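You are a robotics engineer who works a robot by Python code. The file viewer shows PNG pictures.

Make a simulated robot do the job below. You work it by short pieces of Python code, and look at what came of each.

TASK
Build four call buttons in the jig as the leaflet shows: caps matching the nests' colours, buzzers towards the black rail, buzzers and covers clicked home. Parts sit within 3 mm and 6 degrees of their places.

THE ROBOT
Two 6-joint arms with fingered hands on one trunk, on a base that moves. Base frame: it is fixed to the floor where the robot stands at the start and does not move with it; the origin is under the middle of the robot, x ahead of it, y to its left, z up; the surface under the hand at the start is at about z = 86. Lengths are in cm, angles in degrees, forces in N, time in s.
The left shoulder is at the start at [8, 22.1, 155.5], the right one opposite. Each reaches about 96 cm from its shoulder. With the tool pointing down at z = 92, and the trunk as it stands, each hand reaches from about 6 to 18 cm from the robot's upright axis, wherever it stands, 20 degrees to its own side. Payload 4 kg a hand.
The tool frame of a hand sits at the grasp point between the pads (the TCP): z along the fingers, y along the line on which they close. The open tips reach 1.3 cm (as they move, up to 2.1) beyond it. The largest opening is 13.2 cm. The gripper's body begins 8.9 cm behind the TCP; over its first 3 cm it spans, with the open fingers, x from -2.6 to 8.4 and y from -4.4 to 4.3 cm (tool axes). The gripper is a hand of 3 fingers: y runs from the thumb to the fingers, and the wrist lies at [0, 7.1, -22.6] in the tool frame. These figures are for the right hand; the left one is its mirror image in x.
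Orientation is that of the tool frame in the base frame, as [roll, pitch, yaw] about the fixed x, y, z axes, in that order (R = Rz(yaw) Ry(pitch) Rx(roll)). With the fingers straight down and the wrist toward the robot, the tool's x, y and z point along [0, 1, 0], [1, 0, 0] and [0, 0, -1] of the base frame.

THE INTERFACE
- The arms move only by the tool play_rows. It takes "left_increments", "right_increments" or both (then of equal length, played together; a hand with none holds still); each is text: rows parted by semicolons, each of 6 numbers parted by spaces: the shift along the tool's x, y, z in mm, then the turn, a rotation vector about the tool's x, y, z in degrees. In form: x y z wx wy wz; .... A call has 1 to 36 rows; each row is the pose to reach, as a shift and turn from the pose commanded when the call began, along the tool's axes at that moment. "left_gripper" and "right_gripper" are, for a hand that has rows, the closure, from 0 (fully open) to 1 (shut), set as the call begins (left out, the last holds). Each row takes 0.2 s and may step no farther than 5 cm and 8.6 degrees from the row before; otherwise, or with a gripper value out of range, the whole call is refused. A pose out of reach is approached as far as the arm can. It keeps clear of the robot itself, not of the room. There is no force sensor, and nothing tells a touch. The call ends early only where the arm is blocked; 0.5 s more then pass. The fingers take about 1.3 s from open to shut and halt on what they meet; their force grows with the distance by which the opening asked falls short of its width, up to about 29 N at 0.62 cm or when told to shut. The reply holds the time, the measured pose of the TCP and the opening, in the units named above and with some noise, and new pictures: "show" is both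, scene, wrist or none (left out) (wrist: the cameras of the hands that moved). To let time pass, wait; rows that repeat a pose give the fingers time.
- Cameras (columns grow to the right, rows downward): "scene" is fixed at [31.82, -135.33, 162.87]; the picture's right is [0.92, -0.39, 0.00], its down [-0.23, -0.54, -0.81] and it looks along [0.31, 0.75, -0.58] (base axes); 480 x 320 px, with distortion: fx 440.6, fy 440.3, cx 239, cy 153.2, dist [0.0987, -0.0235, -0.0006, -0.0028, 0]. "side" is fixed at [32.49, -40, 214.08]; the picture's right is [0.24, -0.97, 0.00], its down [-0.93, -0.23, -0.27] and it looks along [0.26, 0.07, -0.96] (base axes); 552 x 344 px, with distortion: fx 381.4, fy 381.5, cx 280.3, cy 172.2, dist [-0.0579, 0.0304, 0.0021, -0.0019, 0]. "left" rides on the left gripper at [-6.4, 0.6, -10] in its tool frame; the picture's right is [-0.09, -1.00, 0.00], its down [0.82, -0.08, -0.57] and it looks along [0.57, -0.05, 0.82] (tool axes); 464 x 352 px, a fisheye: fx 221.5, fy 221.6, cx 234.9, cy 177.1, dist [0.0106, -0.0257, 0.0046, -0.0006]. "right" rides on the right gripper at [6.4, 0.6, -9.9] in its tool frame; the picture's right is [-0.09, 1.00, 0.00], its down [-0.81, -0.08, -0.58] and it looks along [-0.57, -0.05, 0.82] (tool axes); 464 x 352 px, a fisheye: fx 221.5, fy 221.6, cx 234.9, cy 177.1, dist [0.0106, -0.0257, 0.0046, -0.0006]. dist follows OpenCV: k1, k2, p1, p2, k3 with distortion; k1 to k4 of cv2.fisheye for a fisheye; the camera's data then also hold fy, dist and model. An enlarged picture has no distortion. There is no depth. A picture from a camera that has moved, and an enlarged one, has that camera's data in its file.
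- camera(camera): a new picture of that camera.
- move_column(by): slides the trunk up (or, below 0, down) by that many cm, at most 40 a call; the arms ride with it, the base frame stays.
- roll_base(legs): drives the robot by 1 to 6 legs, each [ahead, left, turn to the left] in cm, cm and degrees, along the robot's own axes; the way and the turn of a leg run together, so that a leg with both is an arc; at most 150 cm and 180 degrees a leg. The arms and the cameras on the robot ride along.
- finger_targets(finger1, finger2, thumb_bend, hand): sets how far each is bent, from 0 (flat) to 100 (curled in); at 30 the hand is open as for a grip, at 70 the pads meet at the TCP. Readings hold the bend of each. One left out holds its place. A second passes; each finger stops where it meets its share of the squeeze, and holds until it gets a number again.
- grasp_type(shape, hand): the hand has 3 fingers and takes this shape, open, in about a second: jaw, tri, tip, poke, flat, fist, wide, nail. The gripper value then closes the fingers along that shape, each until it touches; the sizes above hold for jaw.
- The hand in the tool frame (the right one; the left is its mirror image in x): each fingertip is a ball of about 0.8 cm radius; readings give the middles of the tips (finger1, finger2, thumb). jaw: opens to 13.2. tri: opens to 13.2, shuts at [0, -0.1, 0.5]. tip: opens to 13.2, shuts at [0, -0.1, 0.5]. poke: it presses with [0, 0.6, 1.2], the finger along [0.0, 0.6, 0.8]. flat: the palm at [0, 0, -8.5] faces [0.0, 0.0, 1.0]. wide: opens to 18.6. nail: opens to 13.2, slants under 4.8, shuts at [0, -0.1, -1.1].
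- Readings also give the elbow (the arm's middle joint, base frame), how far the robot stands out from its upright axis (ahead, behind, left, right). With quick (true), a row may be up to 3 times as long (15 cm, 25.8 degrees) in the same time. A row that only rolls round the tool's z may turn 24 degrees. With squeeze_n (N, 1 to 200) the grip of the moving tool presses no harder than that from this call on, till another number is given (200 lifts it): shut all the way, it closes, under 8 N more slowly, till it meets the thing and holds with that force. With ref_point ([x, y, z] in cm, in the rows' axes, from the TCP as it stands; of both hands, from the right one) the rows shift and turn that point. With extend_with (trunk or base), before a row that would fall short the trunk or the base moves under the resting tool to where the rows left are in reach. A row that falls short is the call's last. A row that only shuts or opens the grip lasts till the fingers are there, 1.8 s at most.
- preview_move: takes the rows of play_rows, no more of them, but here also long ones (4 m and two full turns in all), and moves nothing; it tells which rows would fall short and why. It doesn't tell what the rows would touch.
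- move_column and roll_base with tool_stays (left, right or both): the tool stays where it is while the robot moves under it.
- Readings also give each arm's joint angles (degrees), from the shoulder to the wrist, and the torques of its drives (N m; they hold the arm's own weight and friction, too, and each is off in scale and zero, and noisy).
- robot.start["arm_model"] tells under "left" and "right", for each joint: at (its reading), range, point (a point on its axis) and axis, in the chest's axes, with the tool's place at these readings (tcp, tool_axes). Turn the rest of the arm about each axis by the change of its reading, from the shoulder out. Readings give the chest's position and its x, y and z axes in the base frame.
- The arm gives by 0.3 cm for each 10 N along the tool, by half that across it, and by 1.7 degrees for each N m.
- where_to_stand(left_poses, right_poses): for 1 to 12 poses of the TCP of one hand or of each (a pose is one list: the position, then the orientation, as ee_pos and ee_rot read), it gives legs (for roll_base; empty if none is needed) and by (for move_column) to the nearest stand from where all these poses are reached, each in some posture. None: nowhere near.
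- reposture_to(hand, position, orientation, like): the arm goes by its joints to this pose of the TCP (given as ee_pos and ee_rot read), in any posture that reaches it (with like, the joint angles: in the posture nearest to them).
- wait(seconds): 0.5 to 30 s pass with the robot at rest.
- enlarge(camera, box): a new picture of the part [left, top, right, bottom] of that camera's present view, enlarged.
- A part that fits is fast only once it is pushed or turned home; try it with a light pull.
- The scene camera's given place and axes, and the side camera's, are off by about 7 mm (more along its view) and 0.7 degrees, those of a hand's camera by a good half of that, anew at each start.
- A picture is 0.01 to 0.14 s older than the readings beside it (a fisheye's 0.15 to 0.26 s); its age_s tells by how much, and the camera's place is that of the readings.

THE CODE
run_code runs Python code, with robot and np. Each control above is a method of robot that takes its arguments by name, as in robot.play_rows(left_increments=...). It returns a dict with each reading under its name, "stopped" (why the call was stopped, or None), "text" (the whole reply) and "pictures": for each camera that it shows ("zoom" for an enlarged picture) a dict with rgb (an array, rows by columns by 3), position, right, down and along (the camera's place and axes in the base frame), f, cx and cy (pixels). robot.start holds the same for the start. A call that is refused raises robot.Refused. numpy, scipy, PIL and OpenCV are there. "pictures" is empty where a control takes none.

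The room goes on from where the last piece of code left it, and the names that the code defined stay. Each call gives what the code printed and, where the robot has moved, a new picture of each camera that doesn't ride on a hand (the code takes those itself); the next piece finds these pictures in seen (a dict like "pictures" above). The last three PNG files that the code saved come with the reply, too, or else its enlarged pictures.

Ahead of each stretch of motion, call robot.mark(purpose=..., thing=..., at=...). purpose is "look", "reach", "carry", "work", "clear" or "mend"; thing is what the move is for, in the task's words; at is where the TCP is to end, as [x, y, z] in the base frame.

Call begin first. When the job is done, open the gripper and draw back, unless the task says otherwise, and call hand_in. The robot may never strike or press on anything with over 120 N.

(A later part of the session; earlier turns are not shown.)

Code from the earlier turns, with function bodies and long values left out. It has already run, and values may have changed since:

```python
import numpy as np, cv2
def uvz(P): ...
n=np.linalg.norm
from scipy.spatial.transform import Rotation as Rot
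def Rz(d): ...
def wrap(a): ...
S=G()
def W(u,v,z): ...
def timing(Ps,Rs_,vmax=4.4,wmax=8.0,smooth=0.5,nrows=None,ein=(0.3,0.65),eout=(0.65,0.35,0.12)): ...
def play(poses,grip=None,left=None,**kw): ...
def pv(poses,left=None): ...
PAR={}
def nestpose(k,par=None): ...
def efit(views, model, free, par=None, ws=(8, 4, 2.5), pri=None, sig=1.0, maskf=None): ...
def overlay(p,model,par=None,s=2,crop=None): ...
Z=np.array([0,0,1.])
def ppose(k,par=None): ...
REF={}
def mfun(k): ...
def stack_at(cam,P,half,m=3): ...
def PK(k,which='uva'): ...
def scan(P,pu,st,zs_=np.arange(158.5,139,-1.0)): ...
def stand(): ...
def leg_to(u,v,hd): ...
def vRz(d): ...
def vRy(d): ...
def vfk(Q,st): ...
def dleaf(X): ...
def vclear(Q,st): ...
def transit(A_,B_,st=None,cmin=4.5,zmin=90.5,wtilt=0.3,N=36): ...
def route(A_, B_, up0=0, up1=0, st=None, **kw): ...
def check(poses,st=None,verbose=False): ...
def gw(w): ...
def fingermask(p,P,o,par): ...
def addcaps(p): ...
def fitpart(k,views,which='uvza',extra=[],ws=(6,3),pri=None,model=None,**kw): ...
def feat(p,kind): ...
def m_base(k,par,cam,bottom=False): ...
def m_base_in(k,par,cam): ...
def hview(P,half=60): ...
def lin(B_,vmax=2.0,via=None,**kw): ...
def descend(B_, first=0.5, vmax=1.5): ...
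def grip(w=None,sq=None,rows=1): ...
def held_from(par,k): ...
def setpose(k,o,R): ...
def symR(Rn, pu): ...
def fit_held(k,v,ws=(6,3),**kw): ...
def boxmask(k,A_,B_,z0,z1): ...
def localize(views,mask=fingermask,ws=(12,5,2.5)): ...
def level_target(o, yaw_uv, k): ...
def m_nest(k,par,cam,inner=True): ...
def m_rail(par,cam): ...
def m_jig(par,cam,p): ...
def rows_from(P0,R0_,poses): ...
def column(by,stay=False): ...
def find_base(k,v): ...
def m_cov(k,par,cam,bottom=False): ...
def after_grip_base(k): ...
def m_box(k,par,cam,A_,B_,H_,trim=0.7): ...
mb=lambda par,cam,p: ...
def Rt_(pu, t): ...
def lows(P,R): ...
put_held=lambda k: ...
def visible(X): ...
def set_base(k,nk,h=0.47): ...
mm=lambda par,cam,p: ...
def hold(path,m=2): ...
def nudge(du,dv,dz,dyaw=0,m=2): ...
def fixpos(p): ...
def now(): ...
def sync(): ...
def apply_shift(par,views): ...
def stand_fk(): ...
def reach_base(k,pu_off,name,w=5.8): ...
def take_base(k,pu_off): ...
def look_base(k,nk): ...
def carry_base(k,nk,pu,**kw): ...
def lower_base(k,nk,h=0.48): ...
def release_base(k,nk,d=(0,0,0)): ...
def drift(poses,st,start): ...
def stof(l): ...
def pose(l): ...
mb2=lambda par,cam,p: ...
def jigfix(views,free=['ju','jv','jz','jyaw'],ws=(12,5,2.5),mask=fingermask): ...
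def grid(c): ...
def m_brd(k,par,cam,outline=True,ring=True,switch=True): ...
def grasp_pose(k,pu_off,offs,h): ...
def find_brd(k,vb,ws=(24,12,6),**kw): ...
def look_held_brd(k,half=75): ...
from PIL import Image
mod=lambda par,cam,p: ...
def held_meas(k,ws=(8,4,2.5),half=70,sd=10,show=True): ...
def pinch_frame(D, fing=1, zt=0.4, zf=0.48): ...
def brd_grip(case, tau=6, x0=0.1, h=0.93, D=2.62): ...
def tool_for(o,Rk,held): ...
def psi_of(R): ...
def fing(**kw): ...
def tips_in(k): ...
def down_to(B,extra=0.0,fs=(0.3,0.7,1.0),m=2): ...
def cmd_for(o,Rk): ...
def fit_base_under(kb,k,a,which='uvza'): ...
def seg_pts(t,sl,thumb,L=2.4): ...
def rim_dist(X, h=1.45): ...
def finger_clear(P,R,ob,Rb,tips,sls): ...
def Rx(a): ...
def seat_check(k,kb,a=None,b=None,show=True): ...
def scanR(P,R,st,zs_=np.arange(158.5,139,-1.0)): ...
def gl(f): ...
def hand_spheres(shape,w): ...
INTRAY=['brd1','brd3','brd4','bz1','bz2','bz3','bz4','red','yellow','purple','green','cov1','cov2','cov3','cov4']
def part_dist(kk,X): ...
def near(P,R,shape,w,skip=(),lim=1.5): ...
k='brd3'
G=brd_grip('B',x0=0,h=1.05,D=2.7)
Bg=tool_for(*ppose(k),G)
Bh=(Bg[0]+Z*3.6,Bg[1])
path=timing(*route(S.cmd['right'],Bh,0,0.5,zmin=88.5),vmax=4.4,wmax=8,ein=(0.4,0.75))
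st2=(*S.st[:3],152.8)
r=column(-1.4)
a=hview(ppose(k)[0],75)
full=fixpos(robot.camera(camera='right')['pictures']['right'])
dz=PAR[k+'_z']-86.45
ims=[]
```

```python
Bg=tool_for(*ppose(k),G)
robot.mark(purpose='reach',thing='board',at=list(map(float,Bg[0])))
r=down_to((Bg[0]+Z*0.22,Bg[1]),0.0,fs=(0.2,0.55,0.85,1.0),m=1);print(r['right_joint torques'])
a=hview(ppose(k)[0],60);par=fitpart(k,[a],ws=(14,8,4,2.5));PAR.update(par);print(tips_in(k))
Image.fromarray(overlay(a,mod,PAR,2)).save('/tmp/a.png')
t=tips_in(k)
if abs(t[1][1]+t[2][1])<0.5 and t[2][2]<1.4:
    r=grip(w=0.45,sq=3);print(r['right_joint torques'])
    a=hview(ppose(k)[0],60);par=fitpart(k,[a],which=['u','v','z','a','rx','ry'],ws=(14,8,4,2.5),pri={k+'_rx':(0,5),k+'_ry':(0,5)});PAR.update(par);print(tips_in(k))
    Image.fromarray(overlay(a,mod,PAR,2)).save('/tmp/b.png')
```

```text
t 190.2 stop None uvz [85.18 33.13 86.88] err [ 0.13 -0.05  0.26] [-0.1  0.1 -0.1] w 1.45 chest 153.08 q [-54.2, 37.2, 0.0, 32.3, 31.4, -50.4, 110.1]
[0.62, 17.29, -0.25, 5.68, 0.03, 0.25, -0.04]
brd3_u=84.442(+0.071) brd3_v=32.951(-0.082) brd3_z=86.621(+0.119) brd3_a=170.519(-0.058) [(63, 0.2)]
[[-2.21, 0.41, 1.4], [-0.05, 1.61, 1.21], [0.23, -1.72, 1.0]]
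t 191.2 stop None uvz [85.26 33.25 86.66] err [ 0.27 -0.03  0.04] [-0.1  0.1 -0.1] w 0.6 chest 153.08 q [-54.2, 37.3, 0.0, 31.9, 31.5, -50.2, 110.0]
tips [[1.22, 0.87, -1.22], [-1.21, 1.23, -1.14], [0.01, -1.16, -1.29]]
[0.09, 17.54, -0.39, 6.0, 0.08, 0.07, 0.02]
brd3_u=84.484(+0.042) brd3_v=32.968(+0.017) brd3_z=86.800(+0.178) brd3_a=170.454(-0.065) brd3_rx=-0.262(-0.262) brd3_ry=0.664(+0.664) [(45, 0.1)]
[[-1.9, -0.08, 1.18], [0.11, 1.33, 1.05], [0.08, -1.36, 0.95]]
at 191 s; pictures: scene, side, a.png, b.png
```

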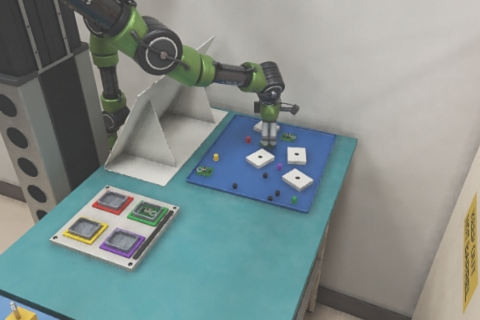

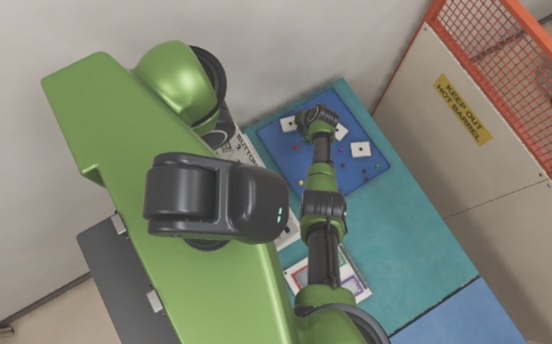

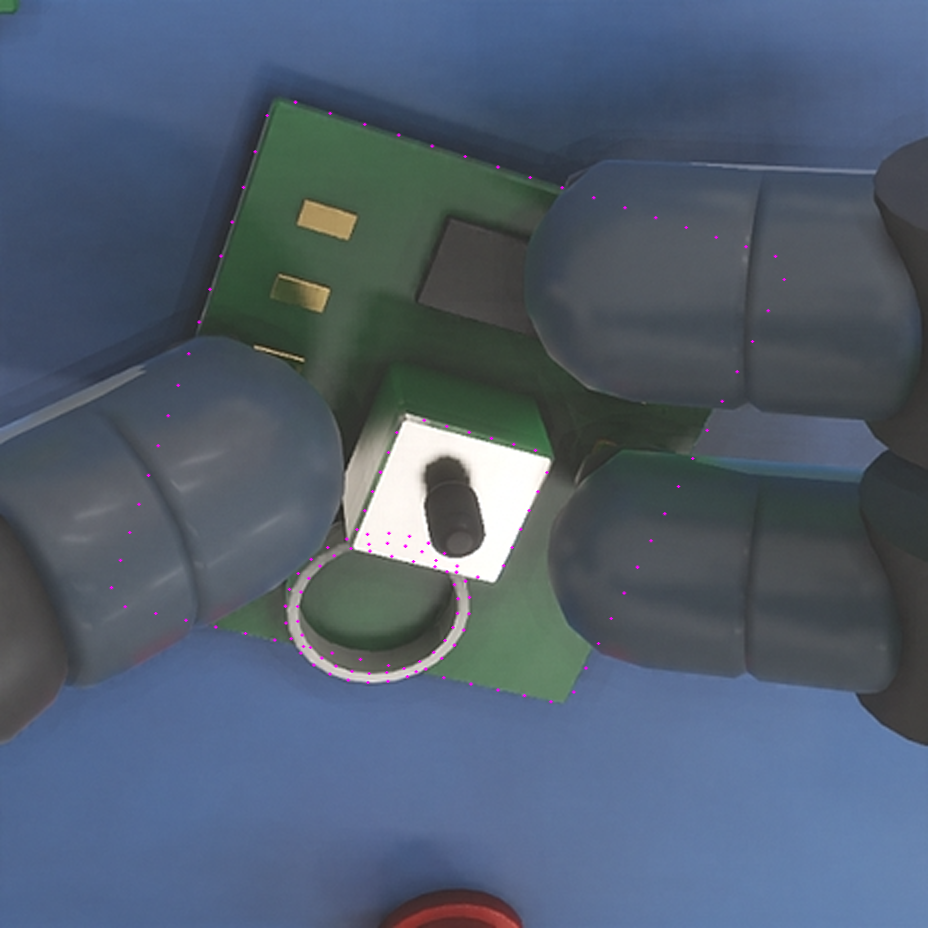

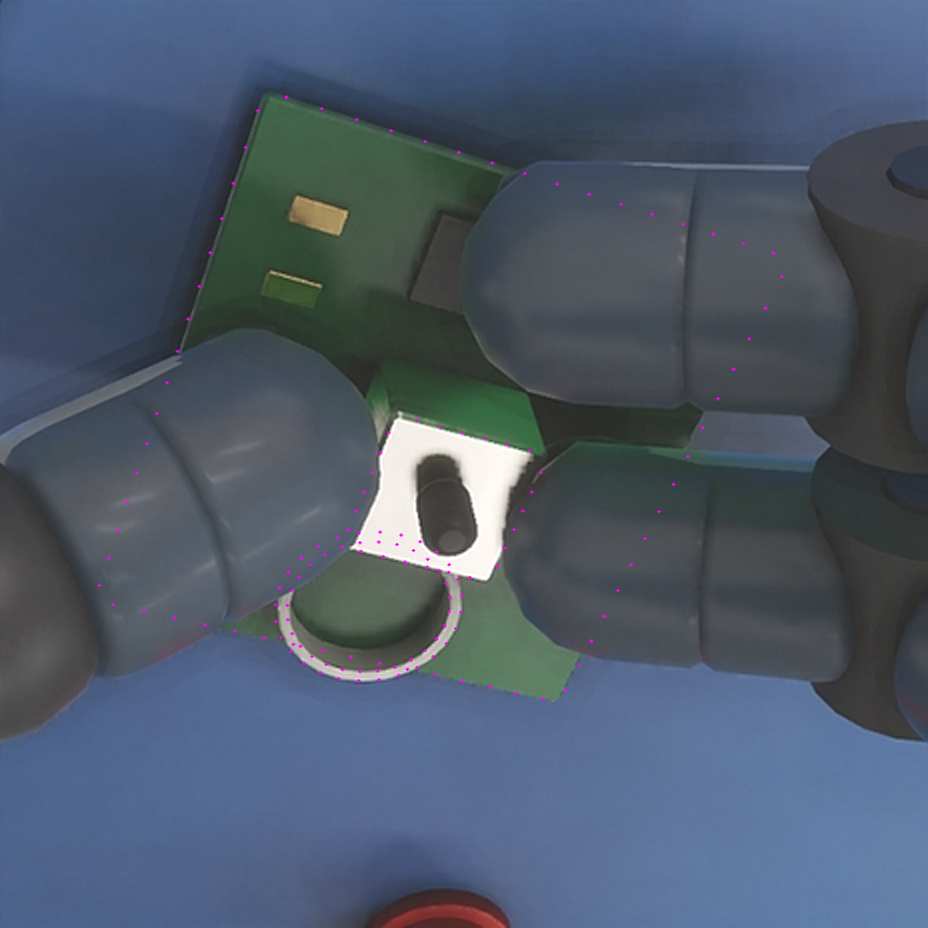

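```python
S.held=held_from(PAR,k);P,R=S.cmd['right']
robot.mark(purpose='carry',thing='board',at=list(map(float,P+Z*2.4)))
r=play([(P+Z*d,R) for d in(-0.18,-0.15,0.3,1.0,1.8,2.3,2.4,2.4)]);print(r['right_fingertips'],r['right_bend'])
a=held_meas(k,ws=(20,14,8,4,2.5),half=62)
b=stack_at('scene',ppose(k)[0]+Z*0.5,18,m=4);Image.fromarray(b['rgb']).resize((960,640),Image.BICUBIC).save('/tmp/b.png')
```

```text
t 192.9 stop None uvz [85.26 33.2  88.89] err [ 0.24 -0.06 -0.13] [-0.1  0.1 -0.2] w 0.54 chest 153.08 q [-54.2, 33.7, 0.0, 42.4, 28.8, -56.2, 114.3]
[[1.22, 0.87, -1.22], [-1.21, 1.24, -1.06], [0.01, -1.16, -1.29]] [74.0, 72.0, 56.0]
brd3_u=84.520(+0.036) brd3_v=32.999(+0.031) brd3_z=89.138(-0.061) brd3_a=169.350(-1.137) brd3_rx=-2.469(-2.268) brd3_ry=0.920(+0.162) [(42, 0.08)]
held [-0.522 -0.059 -0.154] change [ 0.04  -0.028  0.061] [1.88 1.01 1.37]
balls in part [[-1.87, -0.13, 1.23], [0.1, 1.34, 1.08], [0.13, -1.36, 0.96]]
at 193 s; pictures: scene, side, a.png, b.png
```

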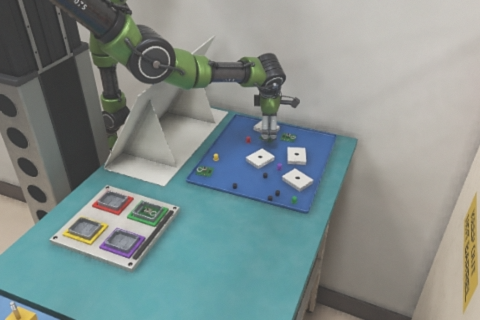

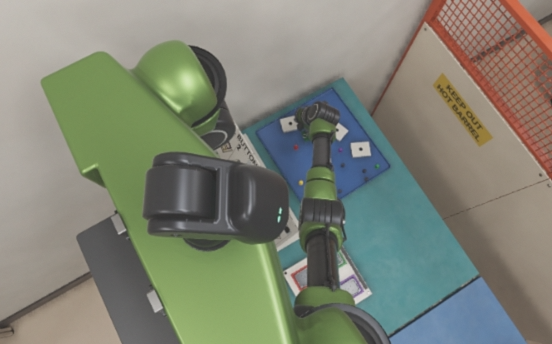

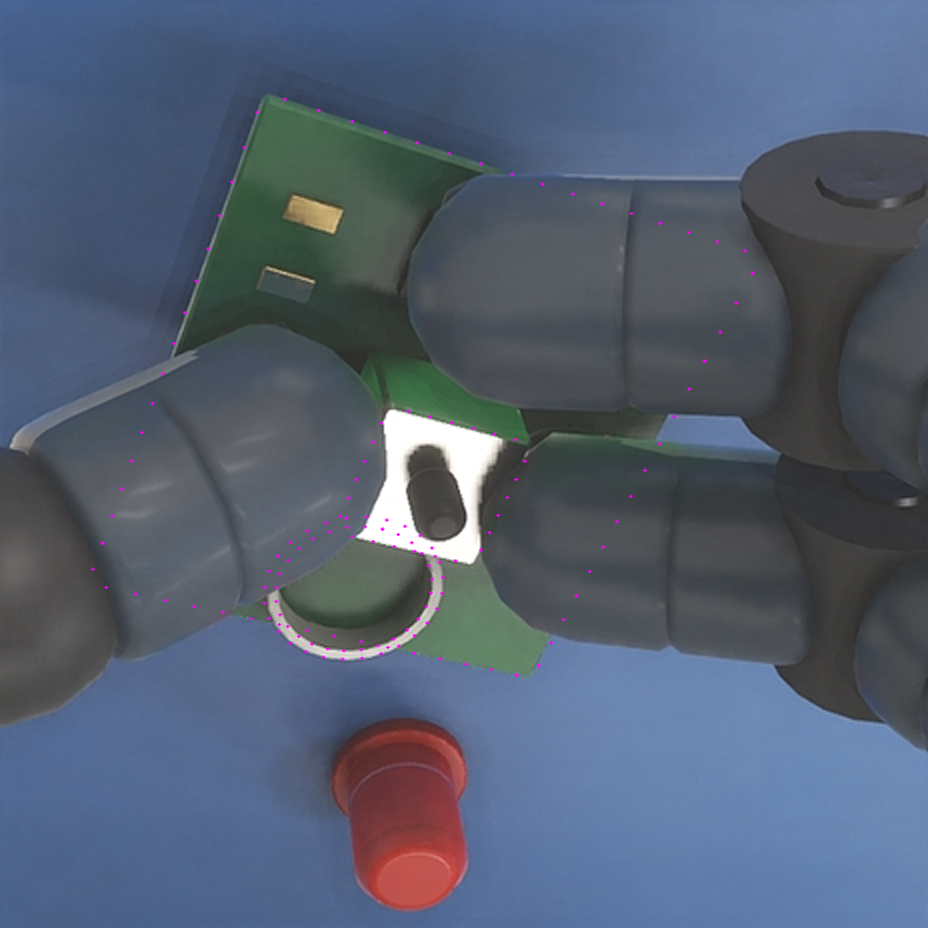

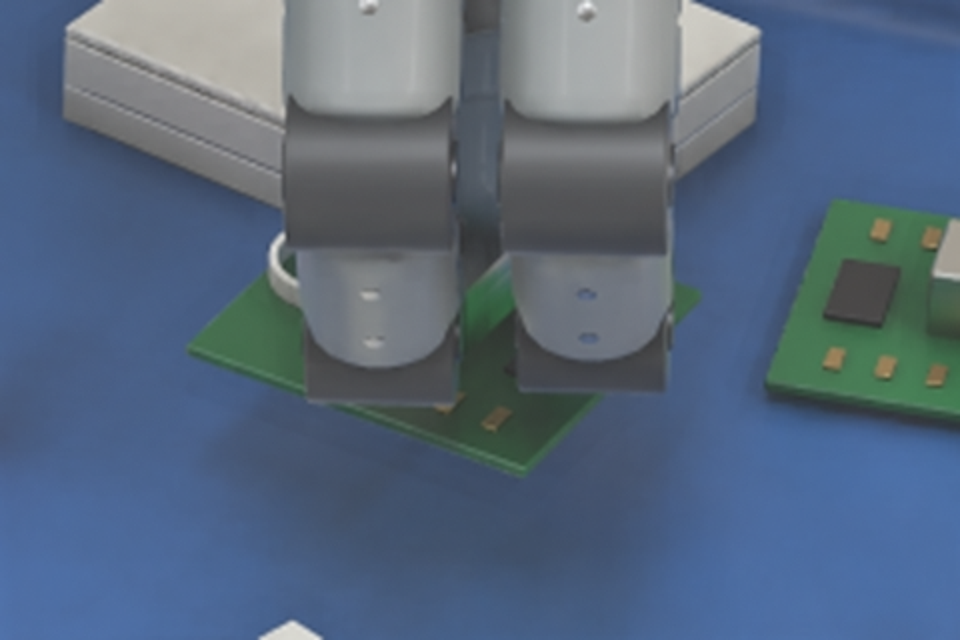

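```python
S.st=(*S.st[:3],153.1)
NB={'purple':'base3','green':'base4','red':'base1','yellow':'base2'}
TOP={'green':89.35,'purple':88.9,'red':88.9,'yellow':88.9}
def ground(X):
    q=np.array([uvz(x) for x in X]);h=np.full(len(X),86.5)
    h[(abs(q[:,0]-64.5)<13)&(abs(q[:,1]+13)<11)]=88.3
    for nk in NB:
        c=uvz(nestpose(nk)[0]);m=(abs(q[:,0]-c[0])<3.5)&(abs(q[:,1]-c[1])<2.8);h[m]=88.9
        m=(abs(q[:,0]-c[0])<1.2)&(abs(q[:,1]-c[1])<1.2);h[m]=TOP[nk]
    h[(q[:,0]>69)&(q[:,1]>5)]=88.05
    return h
def held_clear(path,half=(2.2,2.0),z0=0):
    g=np.array([[x,y,z0] for x in np.linspace(-half[0],half[0],5) for y in np.linspace(-half[1],half[1],5)]);out=[]
    for P,R in path:
        X=P+(S.held[0]+g@S.held[1].T)@R.T;out.append((X[:,2]-ground(X)).min())
    return np.round(out,1)
def base_target(nk):
    kb=NB[nk];ob,_=ppose(kb);return np.r_[ob[:2],87.39],Rz(wrap(2*PAR[kb+'_a'])/2-45.7)
ob,Rb=base_target('purple');B=cmd_for(ob+Z*2.2,Rb);print(uvz(B[0]),psi_of(B[1]))
path=timing(*route(S.cmd['right'],B,0,0.6,zmin=88.2,wtilt=0.6),vmax=4.0,wmax=8.2)
Q=check(path,verbose=True);print(held_clear(path));pv(path)
```

```text
[ 68.06333376 -18.365085    89.45733795] 117.59579033275145
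0 [85.4 32.1 89.6] [-53.  32.  46.  30. -60. 112.] c3.7 w10.3 s16.9 low87.0 tilt7
1 [86.1 30.  90.7] [-50.  31.  50.  33. -68. 108.] c4.0 w12.6 s17.2 low88.2 tilt6
2 [86.1 26.6 91.9] [-46.  27.  57.  37. -79. 101.] c4.3 w15.7 s17.2 low89.4 tilt4
3 [85.2 23.4 92.4] [-43.  23.  65.  39. -87.  94.] c4.4 w18.4 s16.8 low89.9 tilt3
4 [83.5 20.3 92.4] [-41.  17.  73.  40. -94.  87.] c4.6 w21.2 s16.0 low90.0 tilt1
5 [81.5 17.3 92.1] [-40.  11.  81.  40. -99.  80.] c4.9 w23.8 s15.1 low89.6 tilt1
6 [79.4 14.5 91.7] [ -39.    5.   88.   38. -102.   73.] c5.1 w26.4 s14.2 low89.1 tilt4
7 [77.5 11.9 91.3] [ -39.   -0.   94.   36. -105.   65.] c6.1 w28.9 s13.2 low88.7 tilt8
8 [75.8  9.4 91.1] [ -39.   -5.   99.   32. -107.   57.] c5.5 w31.3 s11.8 low88.5 tilt11
9 [74.5  7.1 91.1] [ -39.  -10.  104.   28. -108.   48.] c4.5 w33.6 s11.0 low88.3 tilt14
10 [73.4  5.  91.2] [ -38.  -14.  108.   24. -109.   40.] c5.5 w35.9 s10.7 low88.2 tilt16
11 [72.5  2.9 91.3] [ -38.  -18.  111.   19. -110.   31.] c5.5 w38.1 s10.6 low88.1 tilt19
12 [71.8  1.  91.5] [ -38.  -21.  114.   14. -110.   23.] c4.8 w40.3 s10.8 low88.1 tilt20
13 [71.2 -0.8 91.7] [ -37.  -23.  116.    9. -110.   14.] c4.5 w42.6 s11.1 low88.2 tilt22
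14 [70.7 -2.5 91.8] [ -36.  -26.  118.    3. -110.    4.] c4.6 w44.8 s11.4 low88.3 tilt22
15 [70.2 -4.2 92. ] [ -35.  -28.  120.   -2. -110.   -5.] c4.8 w47.1 s11.2 low88.5 tilt22
16 [69.7 -5.9 92.1] [ -34.  -30.  121.   -7. -109.  -14.] c5.3 w48.1 s11.1 low88.6 tilt21
17 [69.3 -7.6 92.1] [ -32.  -31.  122.  -12. -108.  -24.] c5.8 w49.0 s10.9 low88.8 tilt19
18 [68.8 -9.2 92.1] [ -31.  -32.  122.  -17. -107.  -34.] c6.4 w49.8 s10.6 low88.9 tilt17
19 [ 68.4 -10.8  92. ] [ -29.  -33.  123.  -21. -105.  -44.] c7.0 w50.7 s10.3 low89.0 tilt15
20 [ 67.9 -12.4  91.9] [ -26.  -34.  123.  -25. -103.  -54.] c7.7 w51.5 s9.9 low89.0 tilt12
21 [ 67.5 -14.   91.7] [ -24.  -35.  122.  -29. -100.  -64.] c8.4 w52.3 s9.5 low89.0 tilt9
22 [ 67.2 -15.4  91.4] [-20. -35. 122. -31. -96. -74.] c9.3 w53.3 s9.0 low88.8 tilt7
23 [ 67.1 -16.7  91.1] [-17. -35. 121. -33. -91. -84.] c10.2 w54.3 s8.3 low88.5 tilt7
24 [ 67.3 -17.7  90.6] [-12. -36. 121. -33. -85. -94.] c11.3 w55.5 s7.0 low88.0 tilt8
25 [ 67.7 -18.2  90.1] [  -9.  -36.  120.  -32.  -79. -101.] c12.1 w56.3 s6.0 low87.5 tilt9
26 [ 68.  -18.3  89.7] [  -7.  -36.  119.  -31.  -76. -104.] c12.6 w56.8 s5.4 low87.0 tilt9
27 [ 68.1 -18.4  89.5] [  -7.  -36.  119.  -30.  -75. -105.] c12.7 w57.0 s5.2 low86.7 tilt9
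28 rows; leaflet 3.7 wall 10.3 self 5.2 jmargin 4.6 J4min 46 low 86.7 tilt 22 dq 11
[1.6 2.6 3.7 4.1 4.  3.7 3.4 3.  2.8 2.9 3.1 3.6 3.1 2.8 2.4 2.2 2.4 2.5
 2.8 2.8 3.1 2.9 2.6 2.3 1.8 1.3 0.9 0.7]
every row is in reach
right fingertips at the last pose, as now bent (base frame): [[33.7, -60.6, 90.8], [36.1, -61.0, 90.6], [34.2, -62.8, 90.6]]
at 193 s; pictures: scene, side
```

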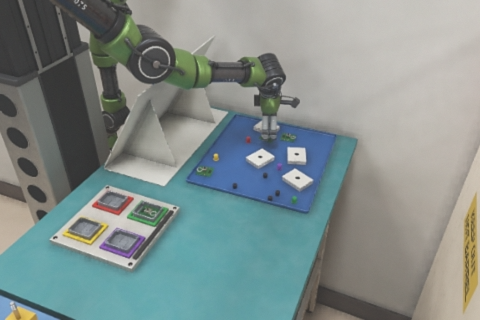

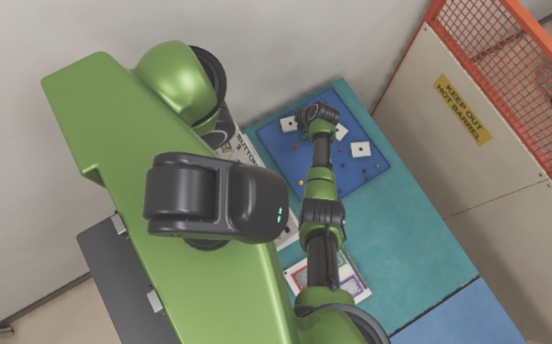

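```python
path=timing(*route(S.cmd['right'],B,0,0.6,zmin=87.2,wtilt=0.7),vmax=4.0,wmax=8.2)
Q=check(path);hc=held_clear(path);print(hc,[round(p[0][2],1) for p in path])
def rel_base(k,kb,half=75,z=True):
    # held board against the base under it, from one hand picture
    a=held_meas(k,ws=(20,14,8,4,2.5),half=half,show=False)
    mk=boxmask(k,2.3,2.1,-0.05,0.5);aw=hview(ppose(k)[0]-Z*0.8,120)
    pj_=jigfix([aw],['ju','jv','jz'],mask=mk);d=W(pj_['ju']-PAR['ju'],pj_['jv']-PAR['jv'],pj_['jz']-PAR['jz'])
    keep={x:PAR[x] for x in PAR if x.startswith(kb)};o_,R_=ppose(kb);setpose(kb,np.r_[o_[:2],87.392]+d,R_)
    pb=fit_base_under(kb,k,aw,'uva');ob,Rb=ppose(kb,pb);Rb=Rz(wrap(2*pb[kb+'_a'])/2-45.7)
    Image.fromarray(overlay(aw,lambda par,cam,p:m_base(kb,pb,cam)+m_jig(pj_,cam,p)+mfun(k)(k,PAR,cam),PAR,2)).save('/tmp/a.png')
    PAR.update(keep);o,Rk=ppose(k)
    print('part in base',(Rb.T@(o-ob)).round(3),np.degrees(Rot.from_matrix(Rb.T@Rk).as_rotvec()).round(2));return ob,Rb
if Q is not None and hc.min()>0.5:
    robot.mark(purpose='carry',thing='board',at=list(map(float,B[0]-Z*1.0)))
    r=play(hold(path,2));print(r['right_fingertips'],r['right_bend'])
    ob,Rb=rel_base(k,'base3')
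    b=stack_at('scene',ppose(k)[0],24,m=3);Image.fromarray(b['rgb']).resize((960,640),Image.BICUBIC).save('/tmp/b.png')
```

```text
31 rows; leaflet 4.0 wall 9.7 self 5.2 jmargin 4.7 J4min 30 low 86.6 tilt 9 dq 10
[1.2 1.5 1.9 2.3 2.5 2.7 2.8 2.9 2.9 2.8 2.7 2.5 2.4 2.2 2.  1.8 1.7 1.5
 1.4 1.5 3.1 3.4 3.7 4.  4.2 2.6 2.7 1.9 1.4 0.9 0.7] [np.float64(89.2), np.float64(89.5), np.float64(90.0), np.float64(90.4), np.float64(90.8), np.float64(91.0), np.float64(91.1), np.float64(91.1), np.float64(91.1), np.float64(91.0), np.float64(90.8), np.float64(90.6), np.float64(90.5), np.float64(90.3), np.float64(90.1), np.float64(89.9), np.float64(89.7), np.float64(89.6), np.float64(89.6), np.float64(89.6), np.float64(89.8), np.float64(90.0), np.float64(90.3), np.float64(90.6), np.float64(90.8), np.float64(91.0), np.float64(91.0), np.float64(90.7), np.float64(90.2), np.float64(89.7), np.float64(89.5)]
t 201.0 stop None uvz [ 68.25 -18.34  89.38] err [ 0.15 -0.12 -0.08] [-0.   0.1  0. ] w 0.54 chest 153.14 q [-8.1, -35.2, 0.0, 118.8, -30.7, -75.6, -104.3]
[[1.27, 0.98, -1.09], [-1.14, 1.07, -1.13], [0.0, -1.08, -1.27]] [74.0, 73.0, 56.0]
brd3_u=68.549(-0.017) brd3_v=-18.408(-0.215) brd3_z=89.411(-0.179) brd3_a=4.071(+3.861) brd3_rx=-12.710(-12.490) brd3_ry=-0.687(-0.615) [(39, 0.07)]
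held [-0.41  -0.267 -0.003] change [ 0.112 -0.208  0.152] [11.61  5.35 -2.81]
balls in part [[-1.93, 0.01, 1.36], [0.25, 1.04, 1.57], [0.06, -1.29, 0.87]]
jig shift {'ju': -0.11, 'jv': -0.047, 'jz': 0.037} [(75, 0.21)]
base3_u=68.469(+0.012) base3_v=-18.068(+0.174) base3_a=-0.091(-0.105) [(27, 0.17)]
part in base [ 0.081 -0.34   1.982] [-12.68  -1.15   4.15]
at 201 s; pictures: scene, side, a.png, b.png
```

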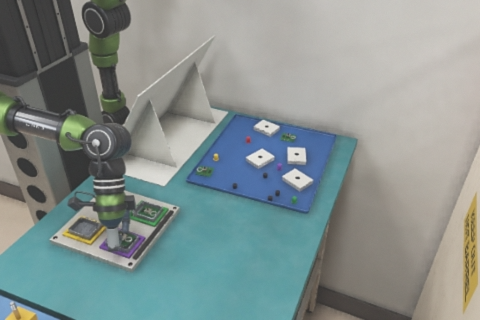

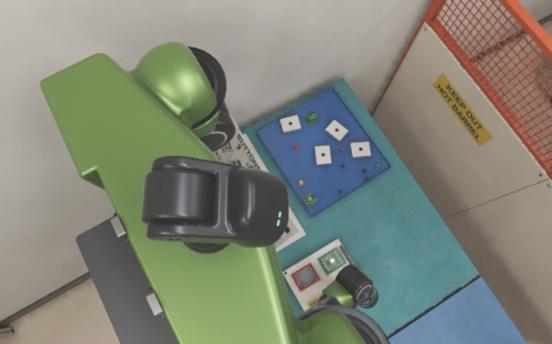

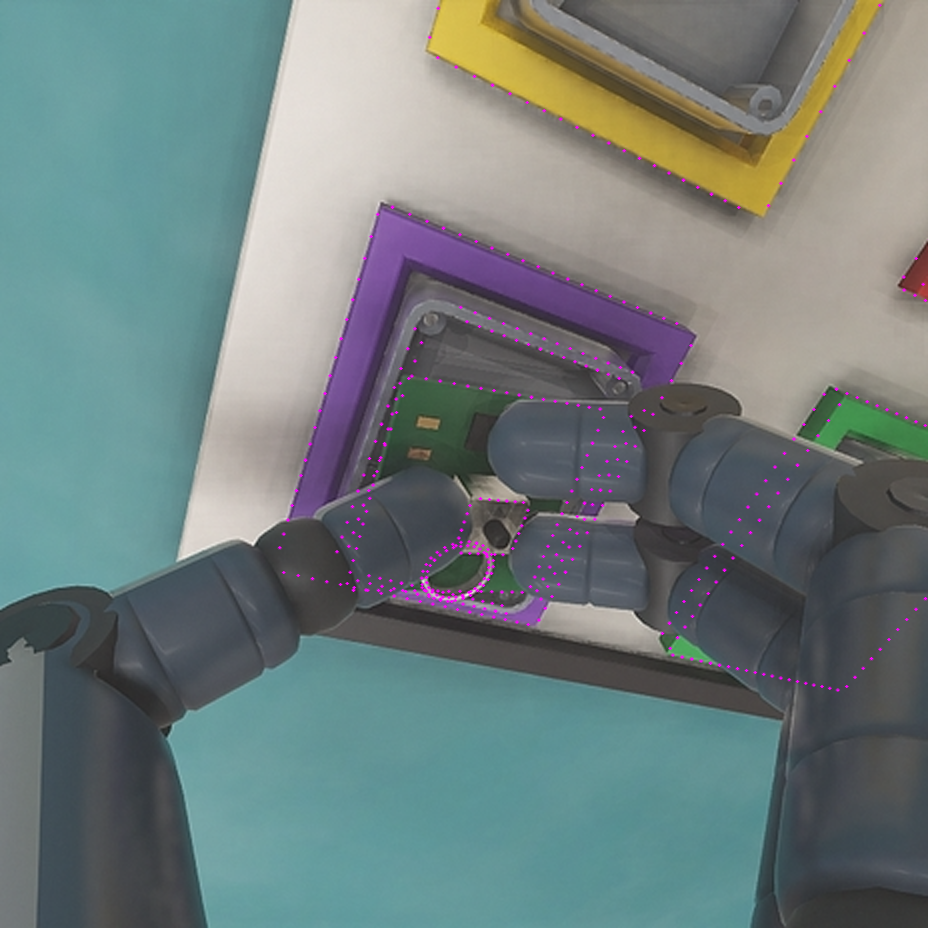

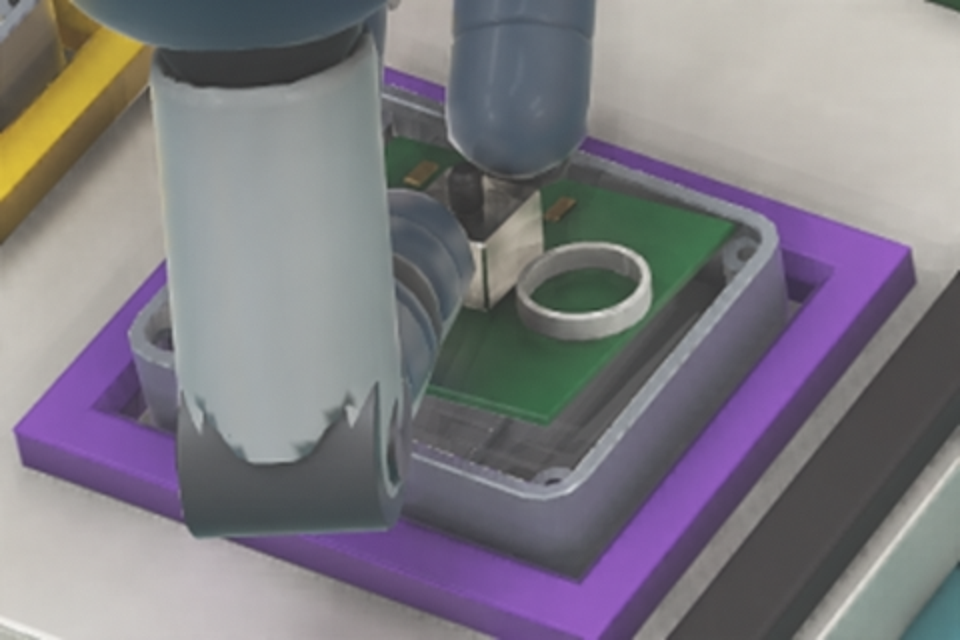

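```python
def rel_base2(k,kb,off,half=55):
    mk=boxmask(k,2.3,2.1,-0.05,0.5);aw=hview(ppose(k)[0]-Z*0.8,120)
    pj_=jigfix([aw],['ju','jv','jz'],mask=mk);d=W(pj_['ju']-PAR['ju'],pj_['jv']-PAR['jv'],pj_['jz']-PAR['jz'])
    keep={x:PAR[x] for x in PAR if x.startswith(kb)};o_,R_=ppose(kb);setpose(kb,np.r_[o_[:2],87.392]+d,R_)
    az=hview(ppose(kb)[0]+W(*off),half);REF[kb]=ppose(kb);f=PK(kb,list('uva'))
    pb,sd_=efit([az],lambda par,cam,p:m_base(kb,par,cam),f,ws=(5,3),maskf=mk);REF.pop(kb)
    print(' '.join(f'{x}={pb[x]:.3f}({pb[x]-PAR[x]:+.3f})' for x in f),efit.info)
    ob,Rb=ppose(kb,pb);Rb=Rz(wrap(2*pb[kb+'_a'])/2-45.7)
    Image.fromarray(overlay(az,lambda par,cam,p:m_base(kb,pb,cam)+mfun(k)(k,PAR,cam),PAR,2)).save('/tmp/a.png')
    PAR.update(keep);o,Rk=ppose(k)
    print('part in base',(Rb.T@(o-ob)).round(3),np.degrees(Rot.from_matrix(Rb.T@Rk).as_rotvec()).round(2));return ob,Rb
ob,Rb=rel_base2(k,'base3',(-1.5,0,1.45),60)
def place_table(ob,Rb,rxs,zs_):
    tips=S.r['right_fingertips'];topen=[(1.2,1.5,-1.1),(-1.2,1.5,-1.1),(0,-1.5,-1.25)]
    for rx in rxs:
      for z in zs_:
        Pt,Rt=tool_for(ob+Z*z,Rb@Rx(rx),S.held)
        print(rx,z,'edges',round(z+2*np.sin(np.radians(abs(rx))),2),round(z-2*np.sin(np.radians(abs(rx))),2),finger_clear(Pt,Rt,ob,Rb,tips,(75,75,55)),finger_clear(Pt,Rt,ob,Rb,topen,(73,73,46)))
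place_table(ob,Rb,(-12.7,-10,-7),(1.1,1.0,0.9))
```

```text
jig shift {'ju': -0.11, 'jv': -0.048, 'jz': 0.035} [(73, 0.19)]
base3_u=68.476(+0.019) base3_v=-18.253(-0.010) base3_a=-0.220(-0.233) [(35, 0.35)]
part in base [ 0.074 -0.155  1.984] [-12.68  -1.16   4.27]
-12.7 1.1 edges 1.54 0.66 [0.51, 0.39, 0.38] [0.5, 0.25, 0.16]
-12.7 1.0 edges 1.44 0.56 [0.44, 0.3, 0.3] [0.42, 0.15, 0.08]
-12.7 0.9 edges 1.34 0.46 [0.37, 0.21, 0.21] [0.34, 0.06, 0.0]
-10 1.1 edges 1.45 0.75 [0.52, 0.48, 0.29] [0.53, 0.34, 0.07]
-10 1.0 edges 1.35 0.65 [0.45, 0.4, 0.2] [0.45, 0.25, -0.01]
-10 0.9 edges 1.25 0.55 [0.38, 0.31, 0.11] [0.37, 0.16, -0.09]
-7 1.1 edges 1.34 0.86 [0.53, 0.59, 0.18] [0.56, 0.45, -0.03]
-7 1.0 edges 1.24 0.76 [0.46, 0.5, 0.09] [0.48, 0.36, -0.12]
-7 0.9 edges 1.14 0.66 [0.39, 0.42, -0.0] [0.4, 0.27, -0.2]
at 201 s; pictures: a.png
```

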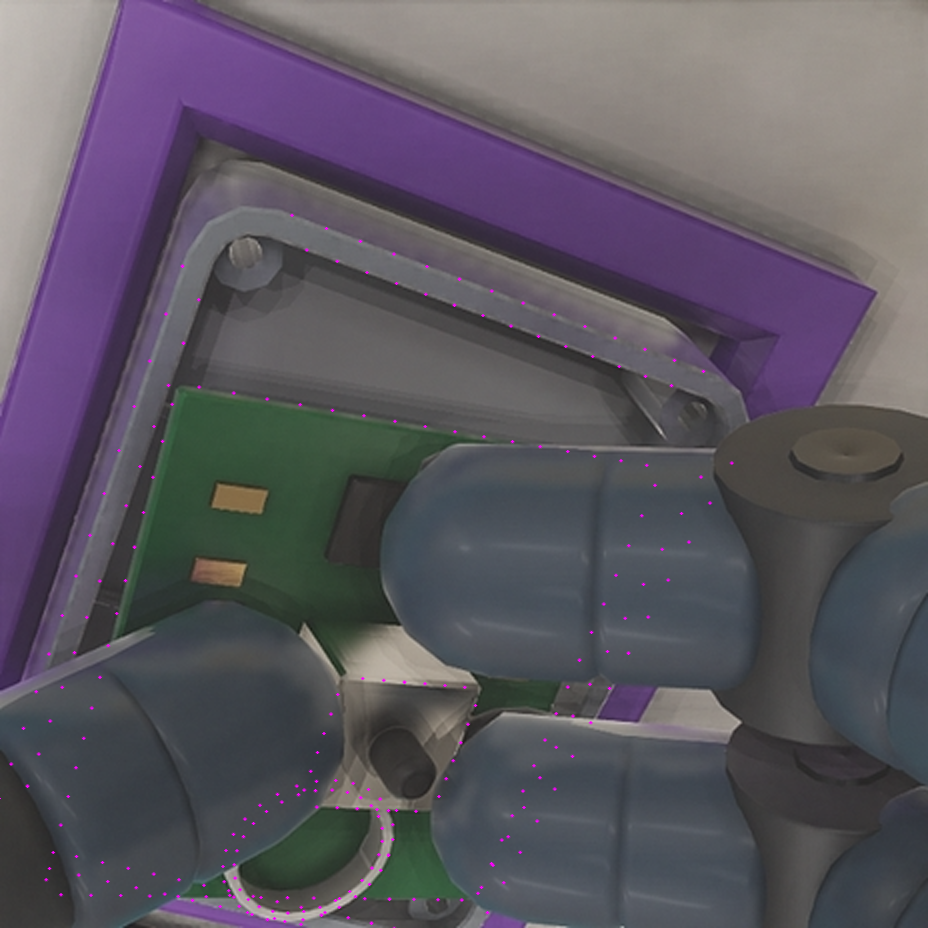

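```python
def lower_in(k,ob,Rb,rx,z=0.97,dy=0):
    B=cmd_for(ob+Z*z+Rb[:,1]*dy,Rb@Rx(rx))
    robot.mark(purpose='carry',thing='board',at=list(map(float,B[0])))
    r=play([(B[0]+Z*0.85,B[1]),(B[0]+Z*0.4,B[1]),B]);print(r['right_fingertips'],r['right_joint torques'])
    a=held_meas(k,ws=(14,8,4,2.5),half=80)
    o,Rk=ppose(k);print('board in base',(Rb.T@(o-ob)).round(3),np.degrees(Rot.from_matrix(Rb.T@Rk).as_rotvec()).round(2))
    b=stack_at('scene',ppose(k)[0],24,m=3);Image.fromarray(b['rgb']).resize((960,640),Image.BICUBIC).save('/tmp/b.png')
lower_in(k,ob,Rb,-11.5)
```

```text
t 202.3 stop None uvz [ 68.15 -18.16  88.49] err [ 0.12 -0.1   0.04] [-0.1  0.1 -0.1] w 0.45 chest 153.14 q [-6.9, -34.3, 0.0, 117.0, -29.7, -76.9, -101.5]
[[1.21, 0.93, -1.04], [-1.14, 1.07, -1.13], [0.0, -1.08, -1.27]] [0.69, -2.83, -0.33, 6.37, -0.38, 0.08, 0.07]
brd3_u=68.776(+0.300) brd3_v=-18.097(+0.157) brd3_z=88.228(-0.169) brd3_a=0.153(+0.464) brd3_rx=1.179(+12.721) brd3_ry=-13.116(-13.097) [(41, 0.1)]
held [-0.752 -0.271  0.16 ] change [-0.341 -0.004  0.163] [ -6.39 -16.41  -4.91]
balls in part [[-1.77, 0.17, 1.89], [0.3, 1.2, 1.44], [0.05, -1.22, 1.33]]
board in base [0.299 0.157 0.802] [  1.22 -13.11   0.37]
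at 202 s; pictures: scene, side, a.png, b.png
```

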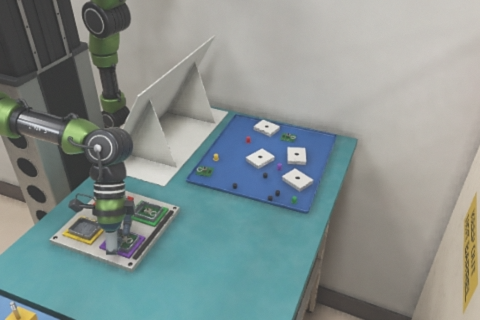

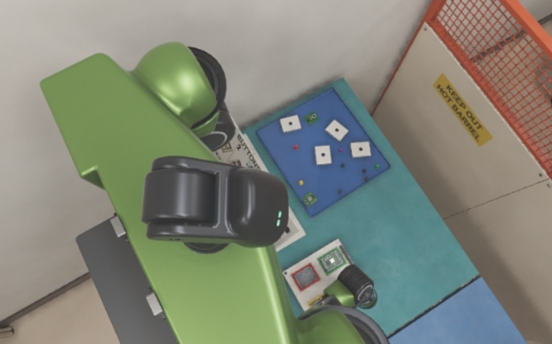

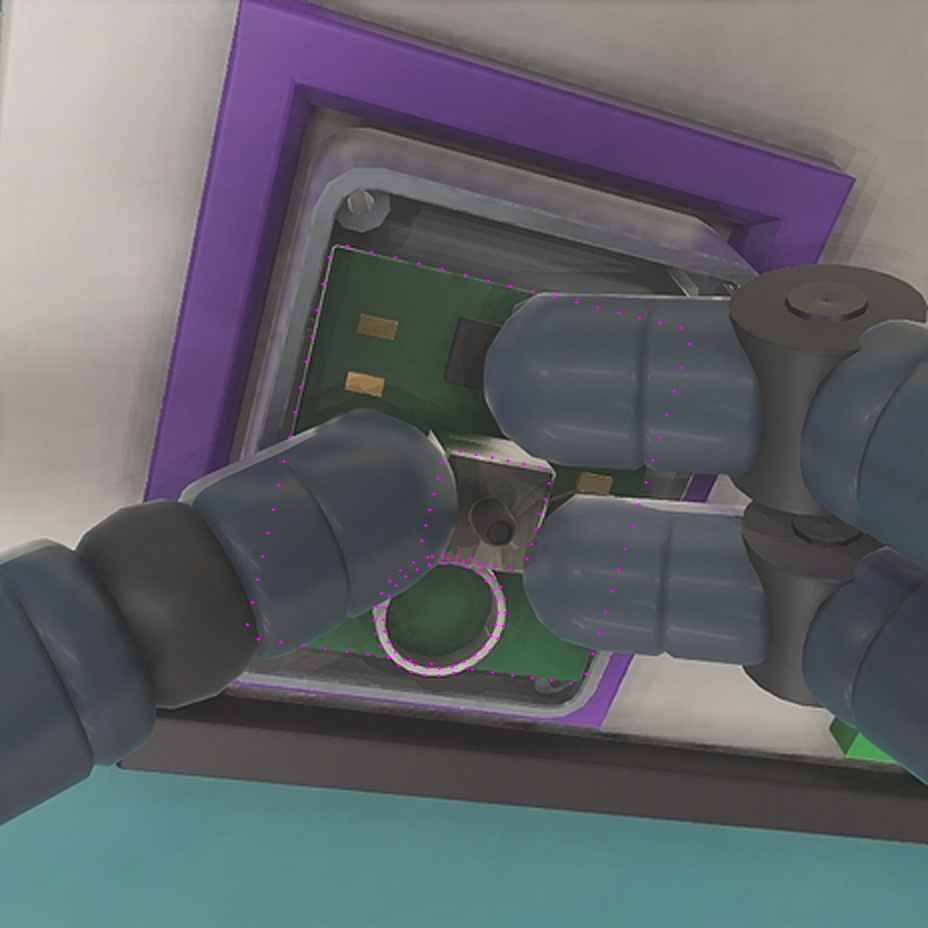

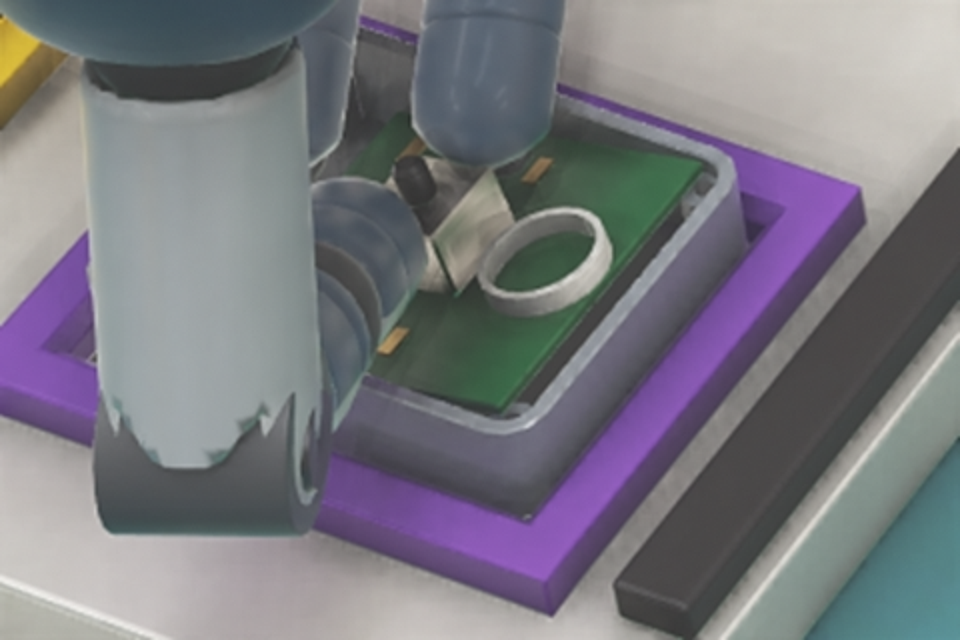

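```python
P,R=S.cmd['right']
B=(P-Rb[:,0]*0.42-Rb[:,1]*0.08-Z*0.03,R)
robot.mark(purpose='mend',thing='board',at=list(map(float,B[0])))
r=play([((P+B[0])/2,R),B,B]);print(r['right_fingertips'],r['right_joint torques'])
a=held_meas(k,ws=(20,14,8,4,2.5),half=80)
o,Rk=ppose(k);print('board in base',(Rb.T@(o-ob)).round(3),np.degrees(Rot.from_matrix(Rb.T@Rk).as_rotvec()).round(2))
b=stack_at('scene',ppose(k)[0],24,m=3);Image.fromarray(b['rgb']).resize((960,640),Image.BICUBIC).save('/tmp/b.png')
```

```text
t 203.1 stop None uvz [ 67.7  -18.02  88.56] err [0.26 0.07 0.14] [-0.   0.2  0. ] w 0.38 chest 153.14 q [-7.0, -34.9, 0.0, 117.2, -29.8, -76.6, -101.3]
[[1.21, 0.93, -1.04], [-1.24, 1.09, -0.96], [0.0, -1.08, -1.27]] [-0.15, -2.67, -0.21, 6.8, -0.53, 0.0, 0.01]
brd3_u=68.354(-0.001) brd3_v=-18.135(+0.040) brd3_z=88.315(+0.118) brd3_a=0.322(+0.292) brd3_rx=2.593(+1.283) brd3_ry=-11.856(+1.167) [(38, 0.08)]
held [-0.764 -0.214  0.05 ] change [-0.012  0.057 -0.11 ] [-1.64  0.62 -0.23]
balls in part [[-1.84, 0.16, 1.73], [0.28, 1.26, 1.13], [-0.0, -1.24, 1.25]]
board in base [-0.122  0.118  0.888] [  2.65 -11.84   0.54]
at 203 s; pictures: scene, side, a.png, b.png
```

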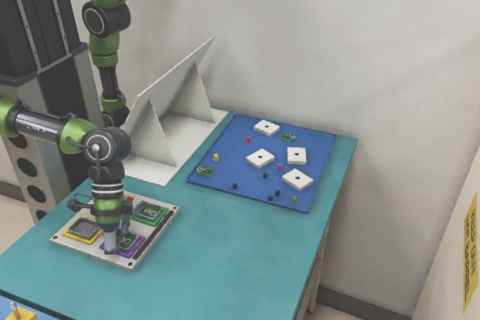

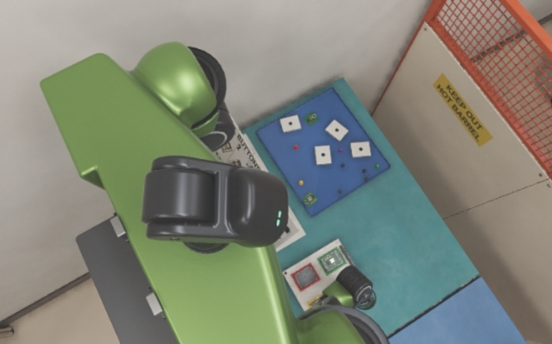

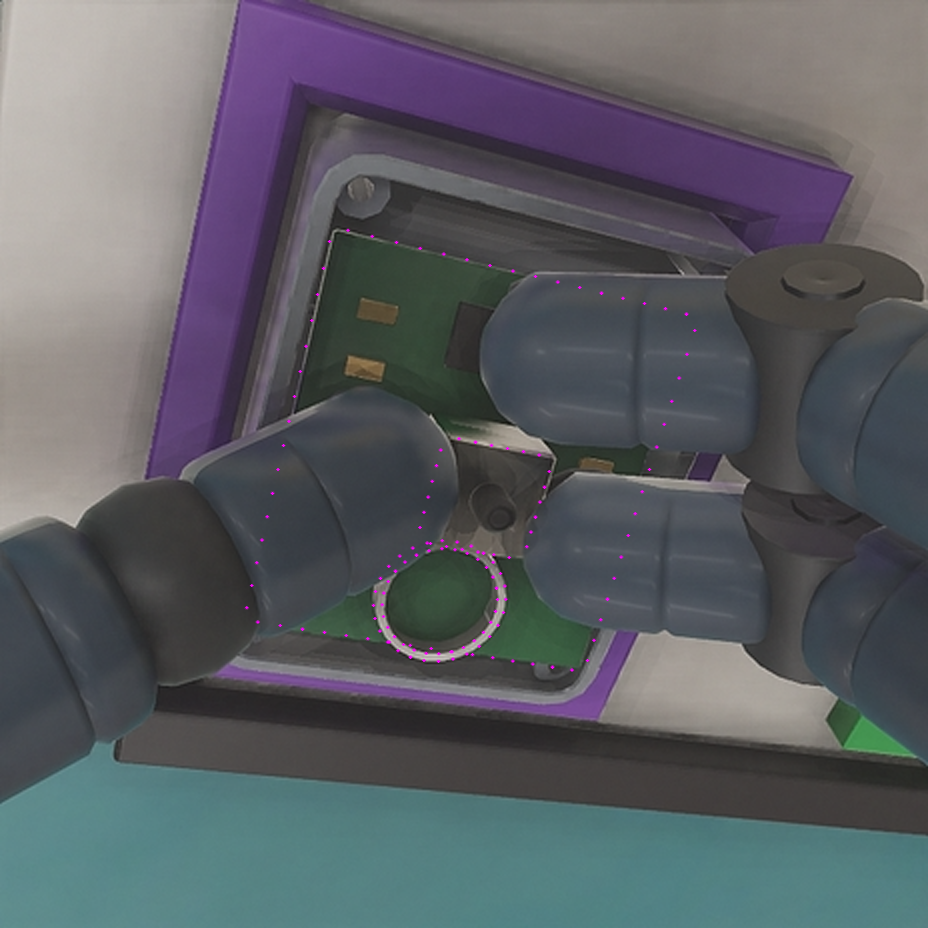

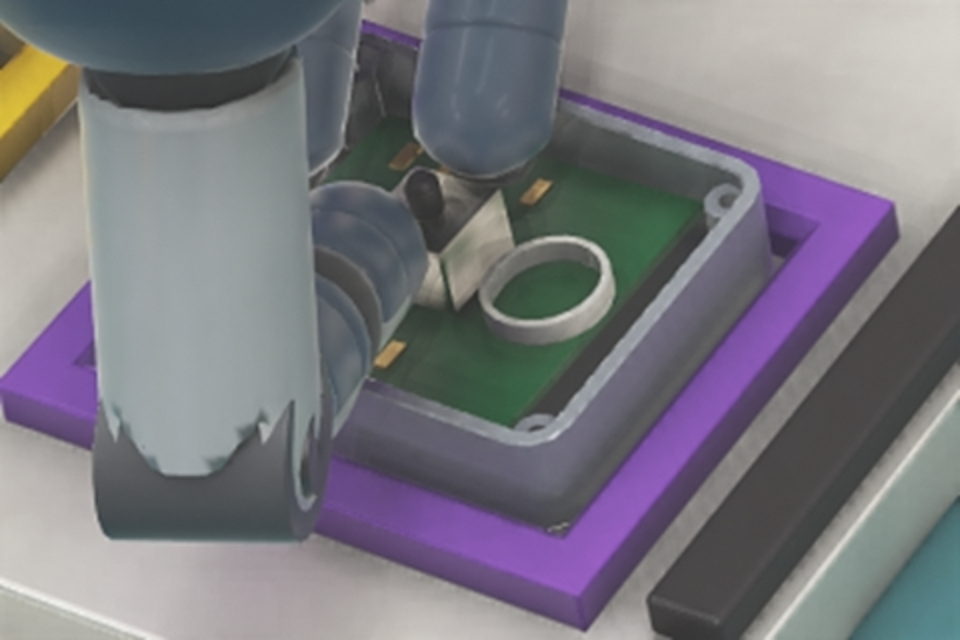

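```python
def release_brd(k,kb,ob,Rb):
    P,R=S.cmd['right']
    robot.mark(purpose='clear',thing='board',at=list(map(float,P+Z*2.5)))
    r=play([(P,R),(P+Z*0.05,R),(P+Z*0.4,R),(P+Z*1.3,R),(P+Z*2.2,R),(P+Z*2.5,R)],grip=gw(1.4),squeeze_n=8);print(r['right_fingertips'])
    o_,R_=ppose(kb);setpose(kb,np.r_[o_[:2],87.392],Rb);setpose(k,np.r_[o_[:2],87.392+0.365],Rb)
    b=stack_at('scene',ppose(k)[0]+Z*1,24,m=3);Image.fromarray(b['rgb']).resize((960,640),Image.BICUBIC).save('/tmp/b.png')
    return seat_check(k,kb)
a=release_brd(k,'base3',ob,Rb)
```

```text
t 205.3 stop None uvz [ 67.76 -18.21  90.94] err [ 0.16 -0.1   0.02] [-0.1  0.1  0. ] w 1.43 chest 153.14 q [-6.8, -35.7, 0.0, 121.7, -29.4, -79.7, -103.3]
[[1.17, 1.45, -1.14], [-1.15, 1.54, -1.1], [0.05, -1.61, -1.14]]
jig shift {'ju': -0.055, 'jv': -0.044, 'jz': 0.317} [(52, 0.11)]
base3_u=68.416(-0.096) base3_v=-18.274(-0.035) base3_a=-0.074(+0.146) [(52, 0.29)]
brd3_u=68.157(-0.356) brd3_v=-18.270(-0.031) brd3_z=88.398(+0.324) brd3_a=-0.121(+0.099) brd3_rx=-0.464(-0.464) brd3_ry=1.133(+1.133) [(66, 0.11)]
in base [-0.26   0.004  0.689] [-0.46  1.13 -0.05]
base3 [ 68.47 -18.23  87.39] brd3 [ 68.21 -18.23  88.08]
at 205 s; pictures: scene, side, b.png, a.png
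```

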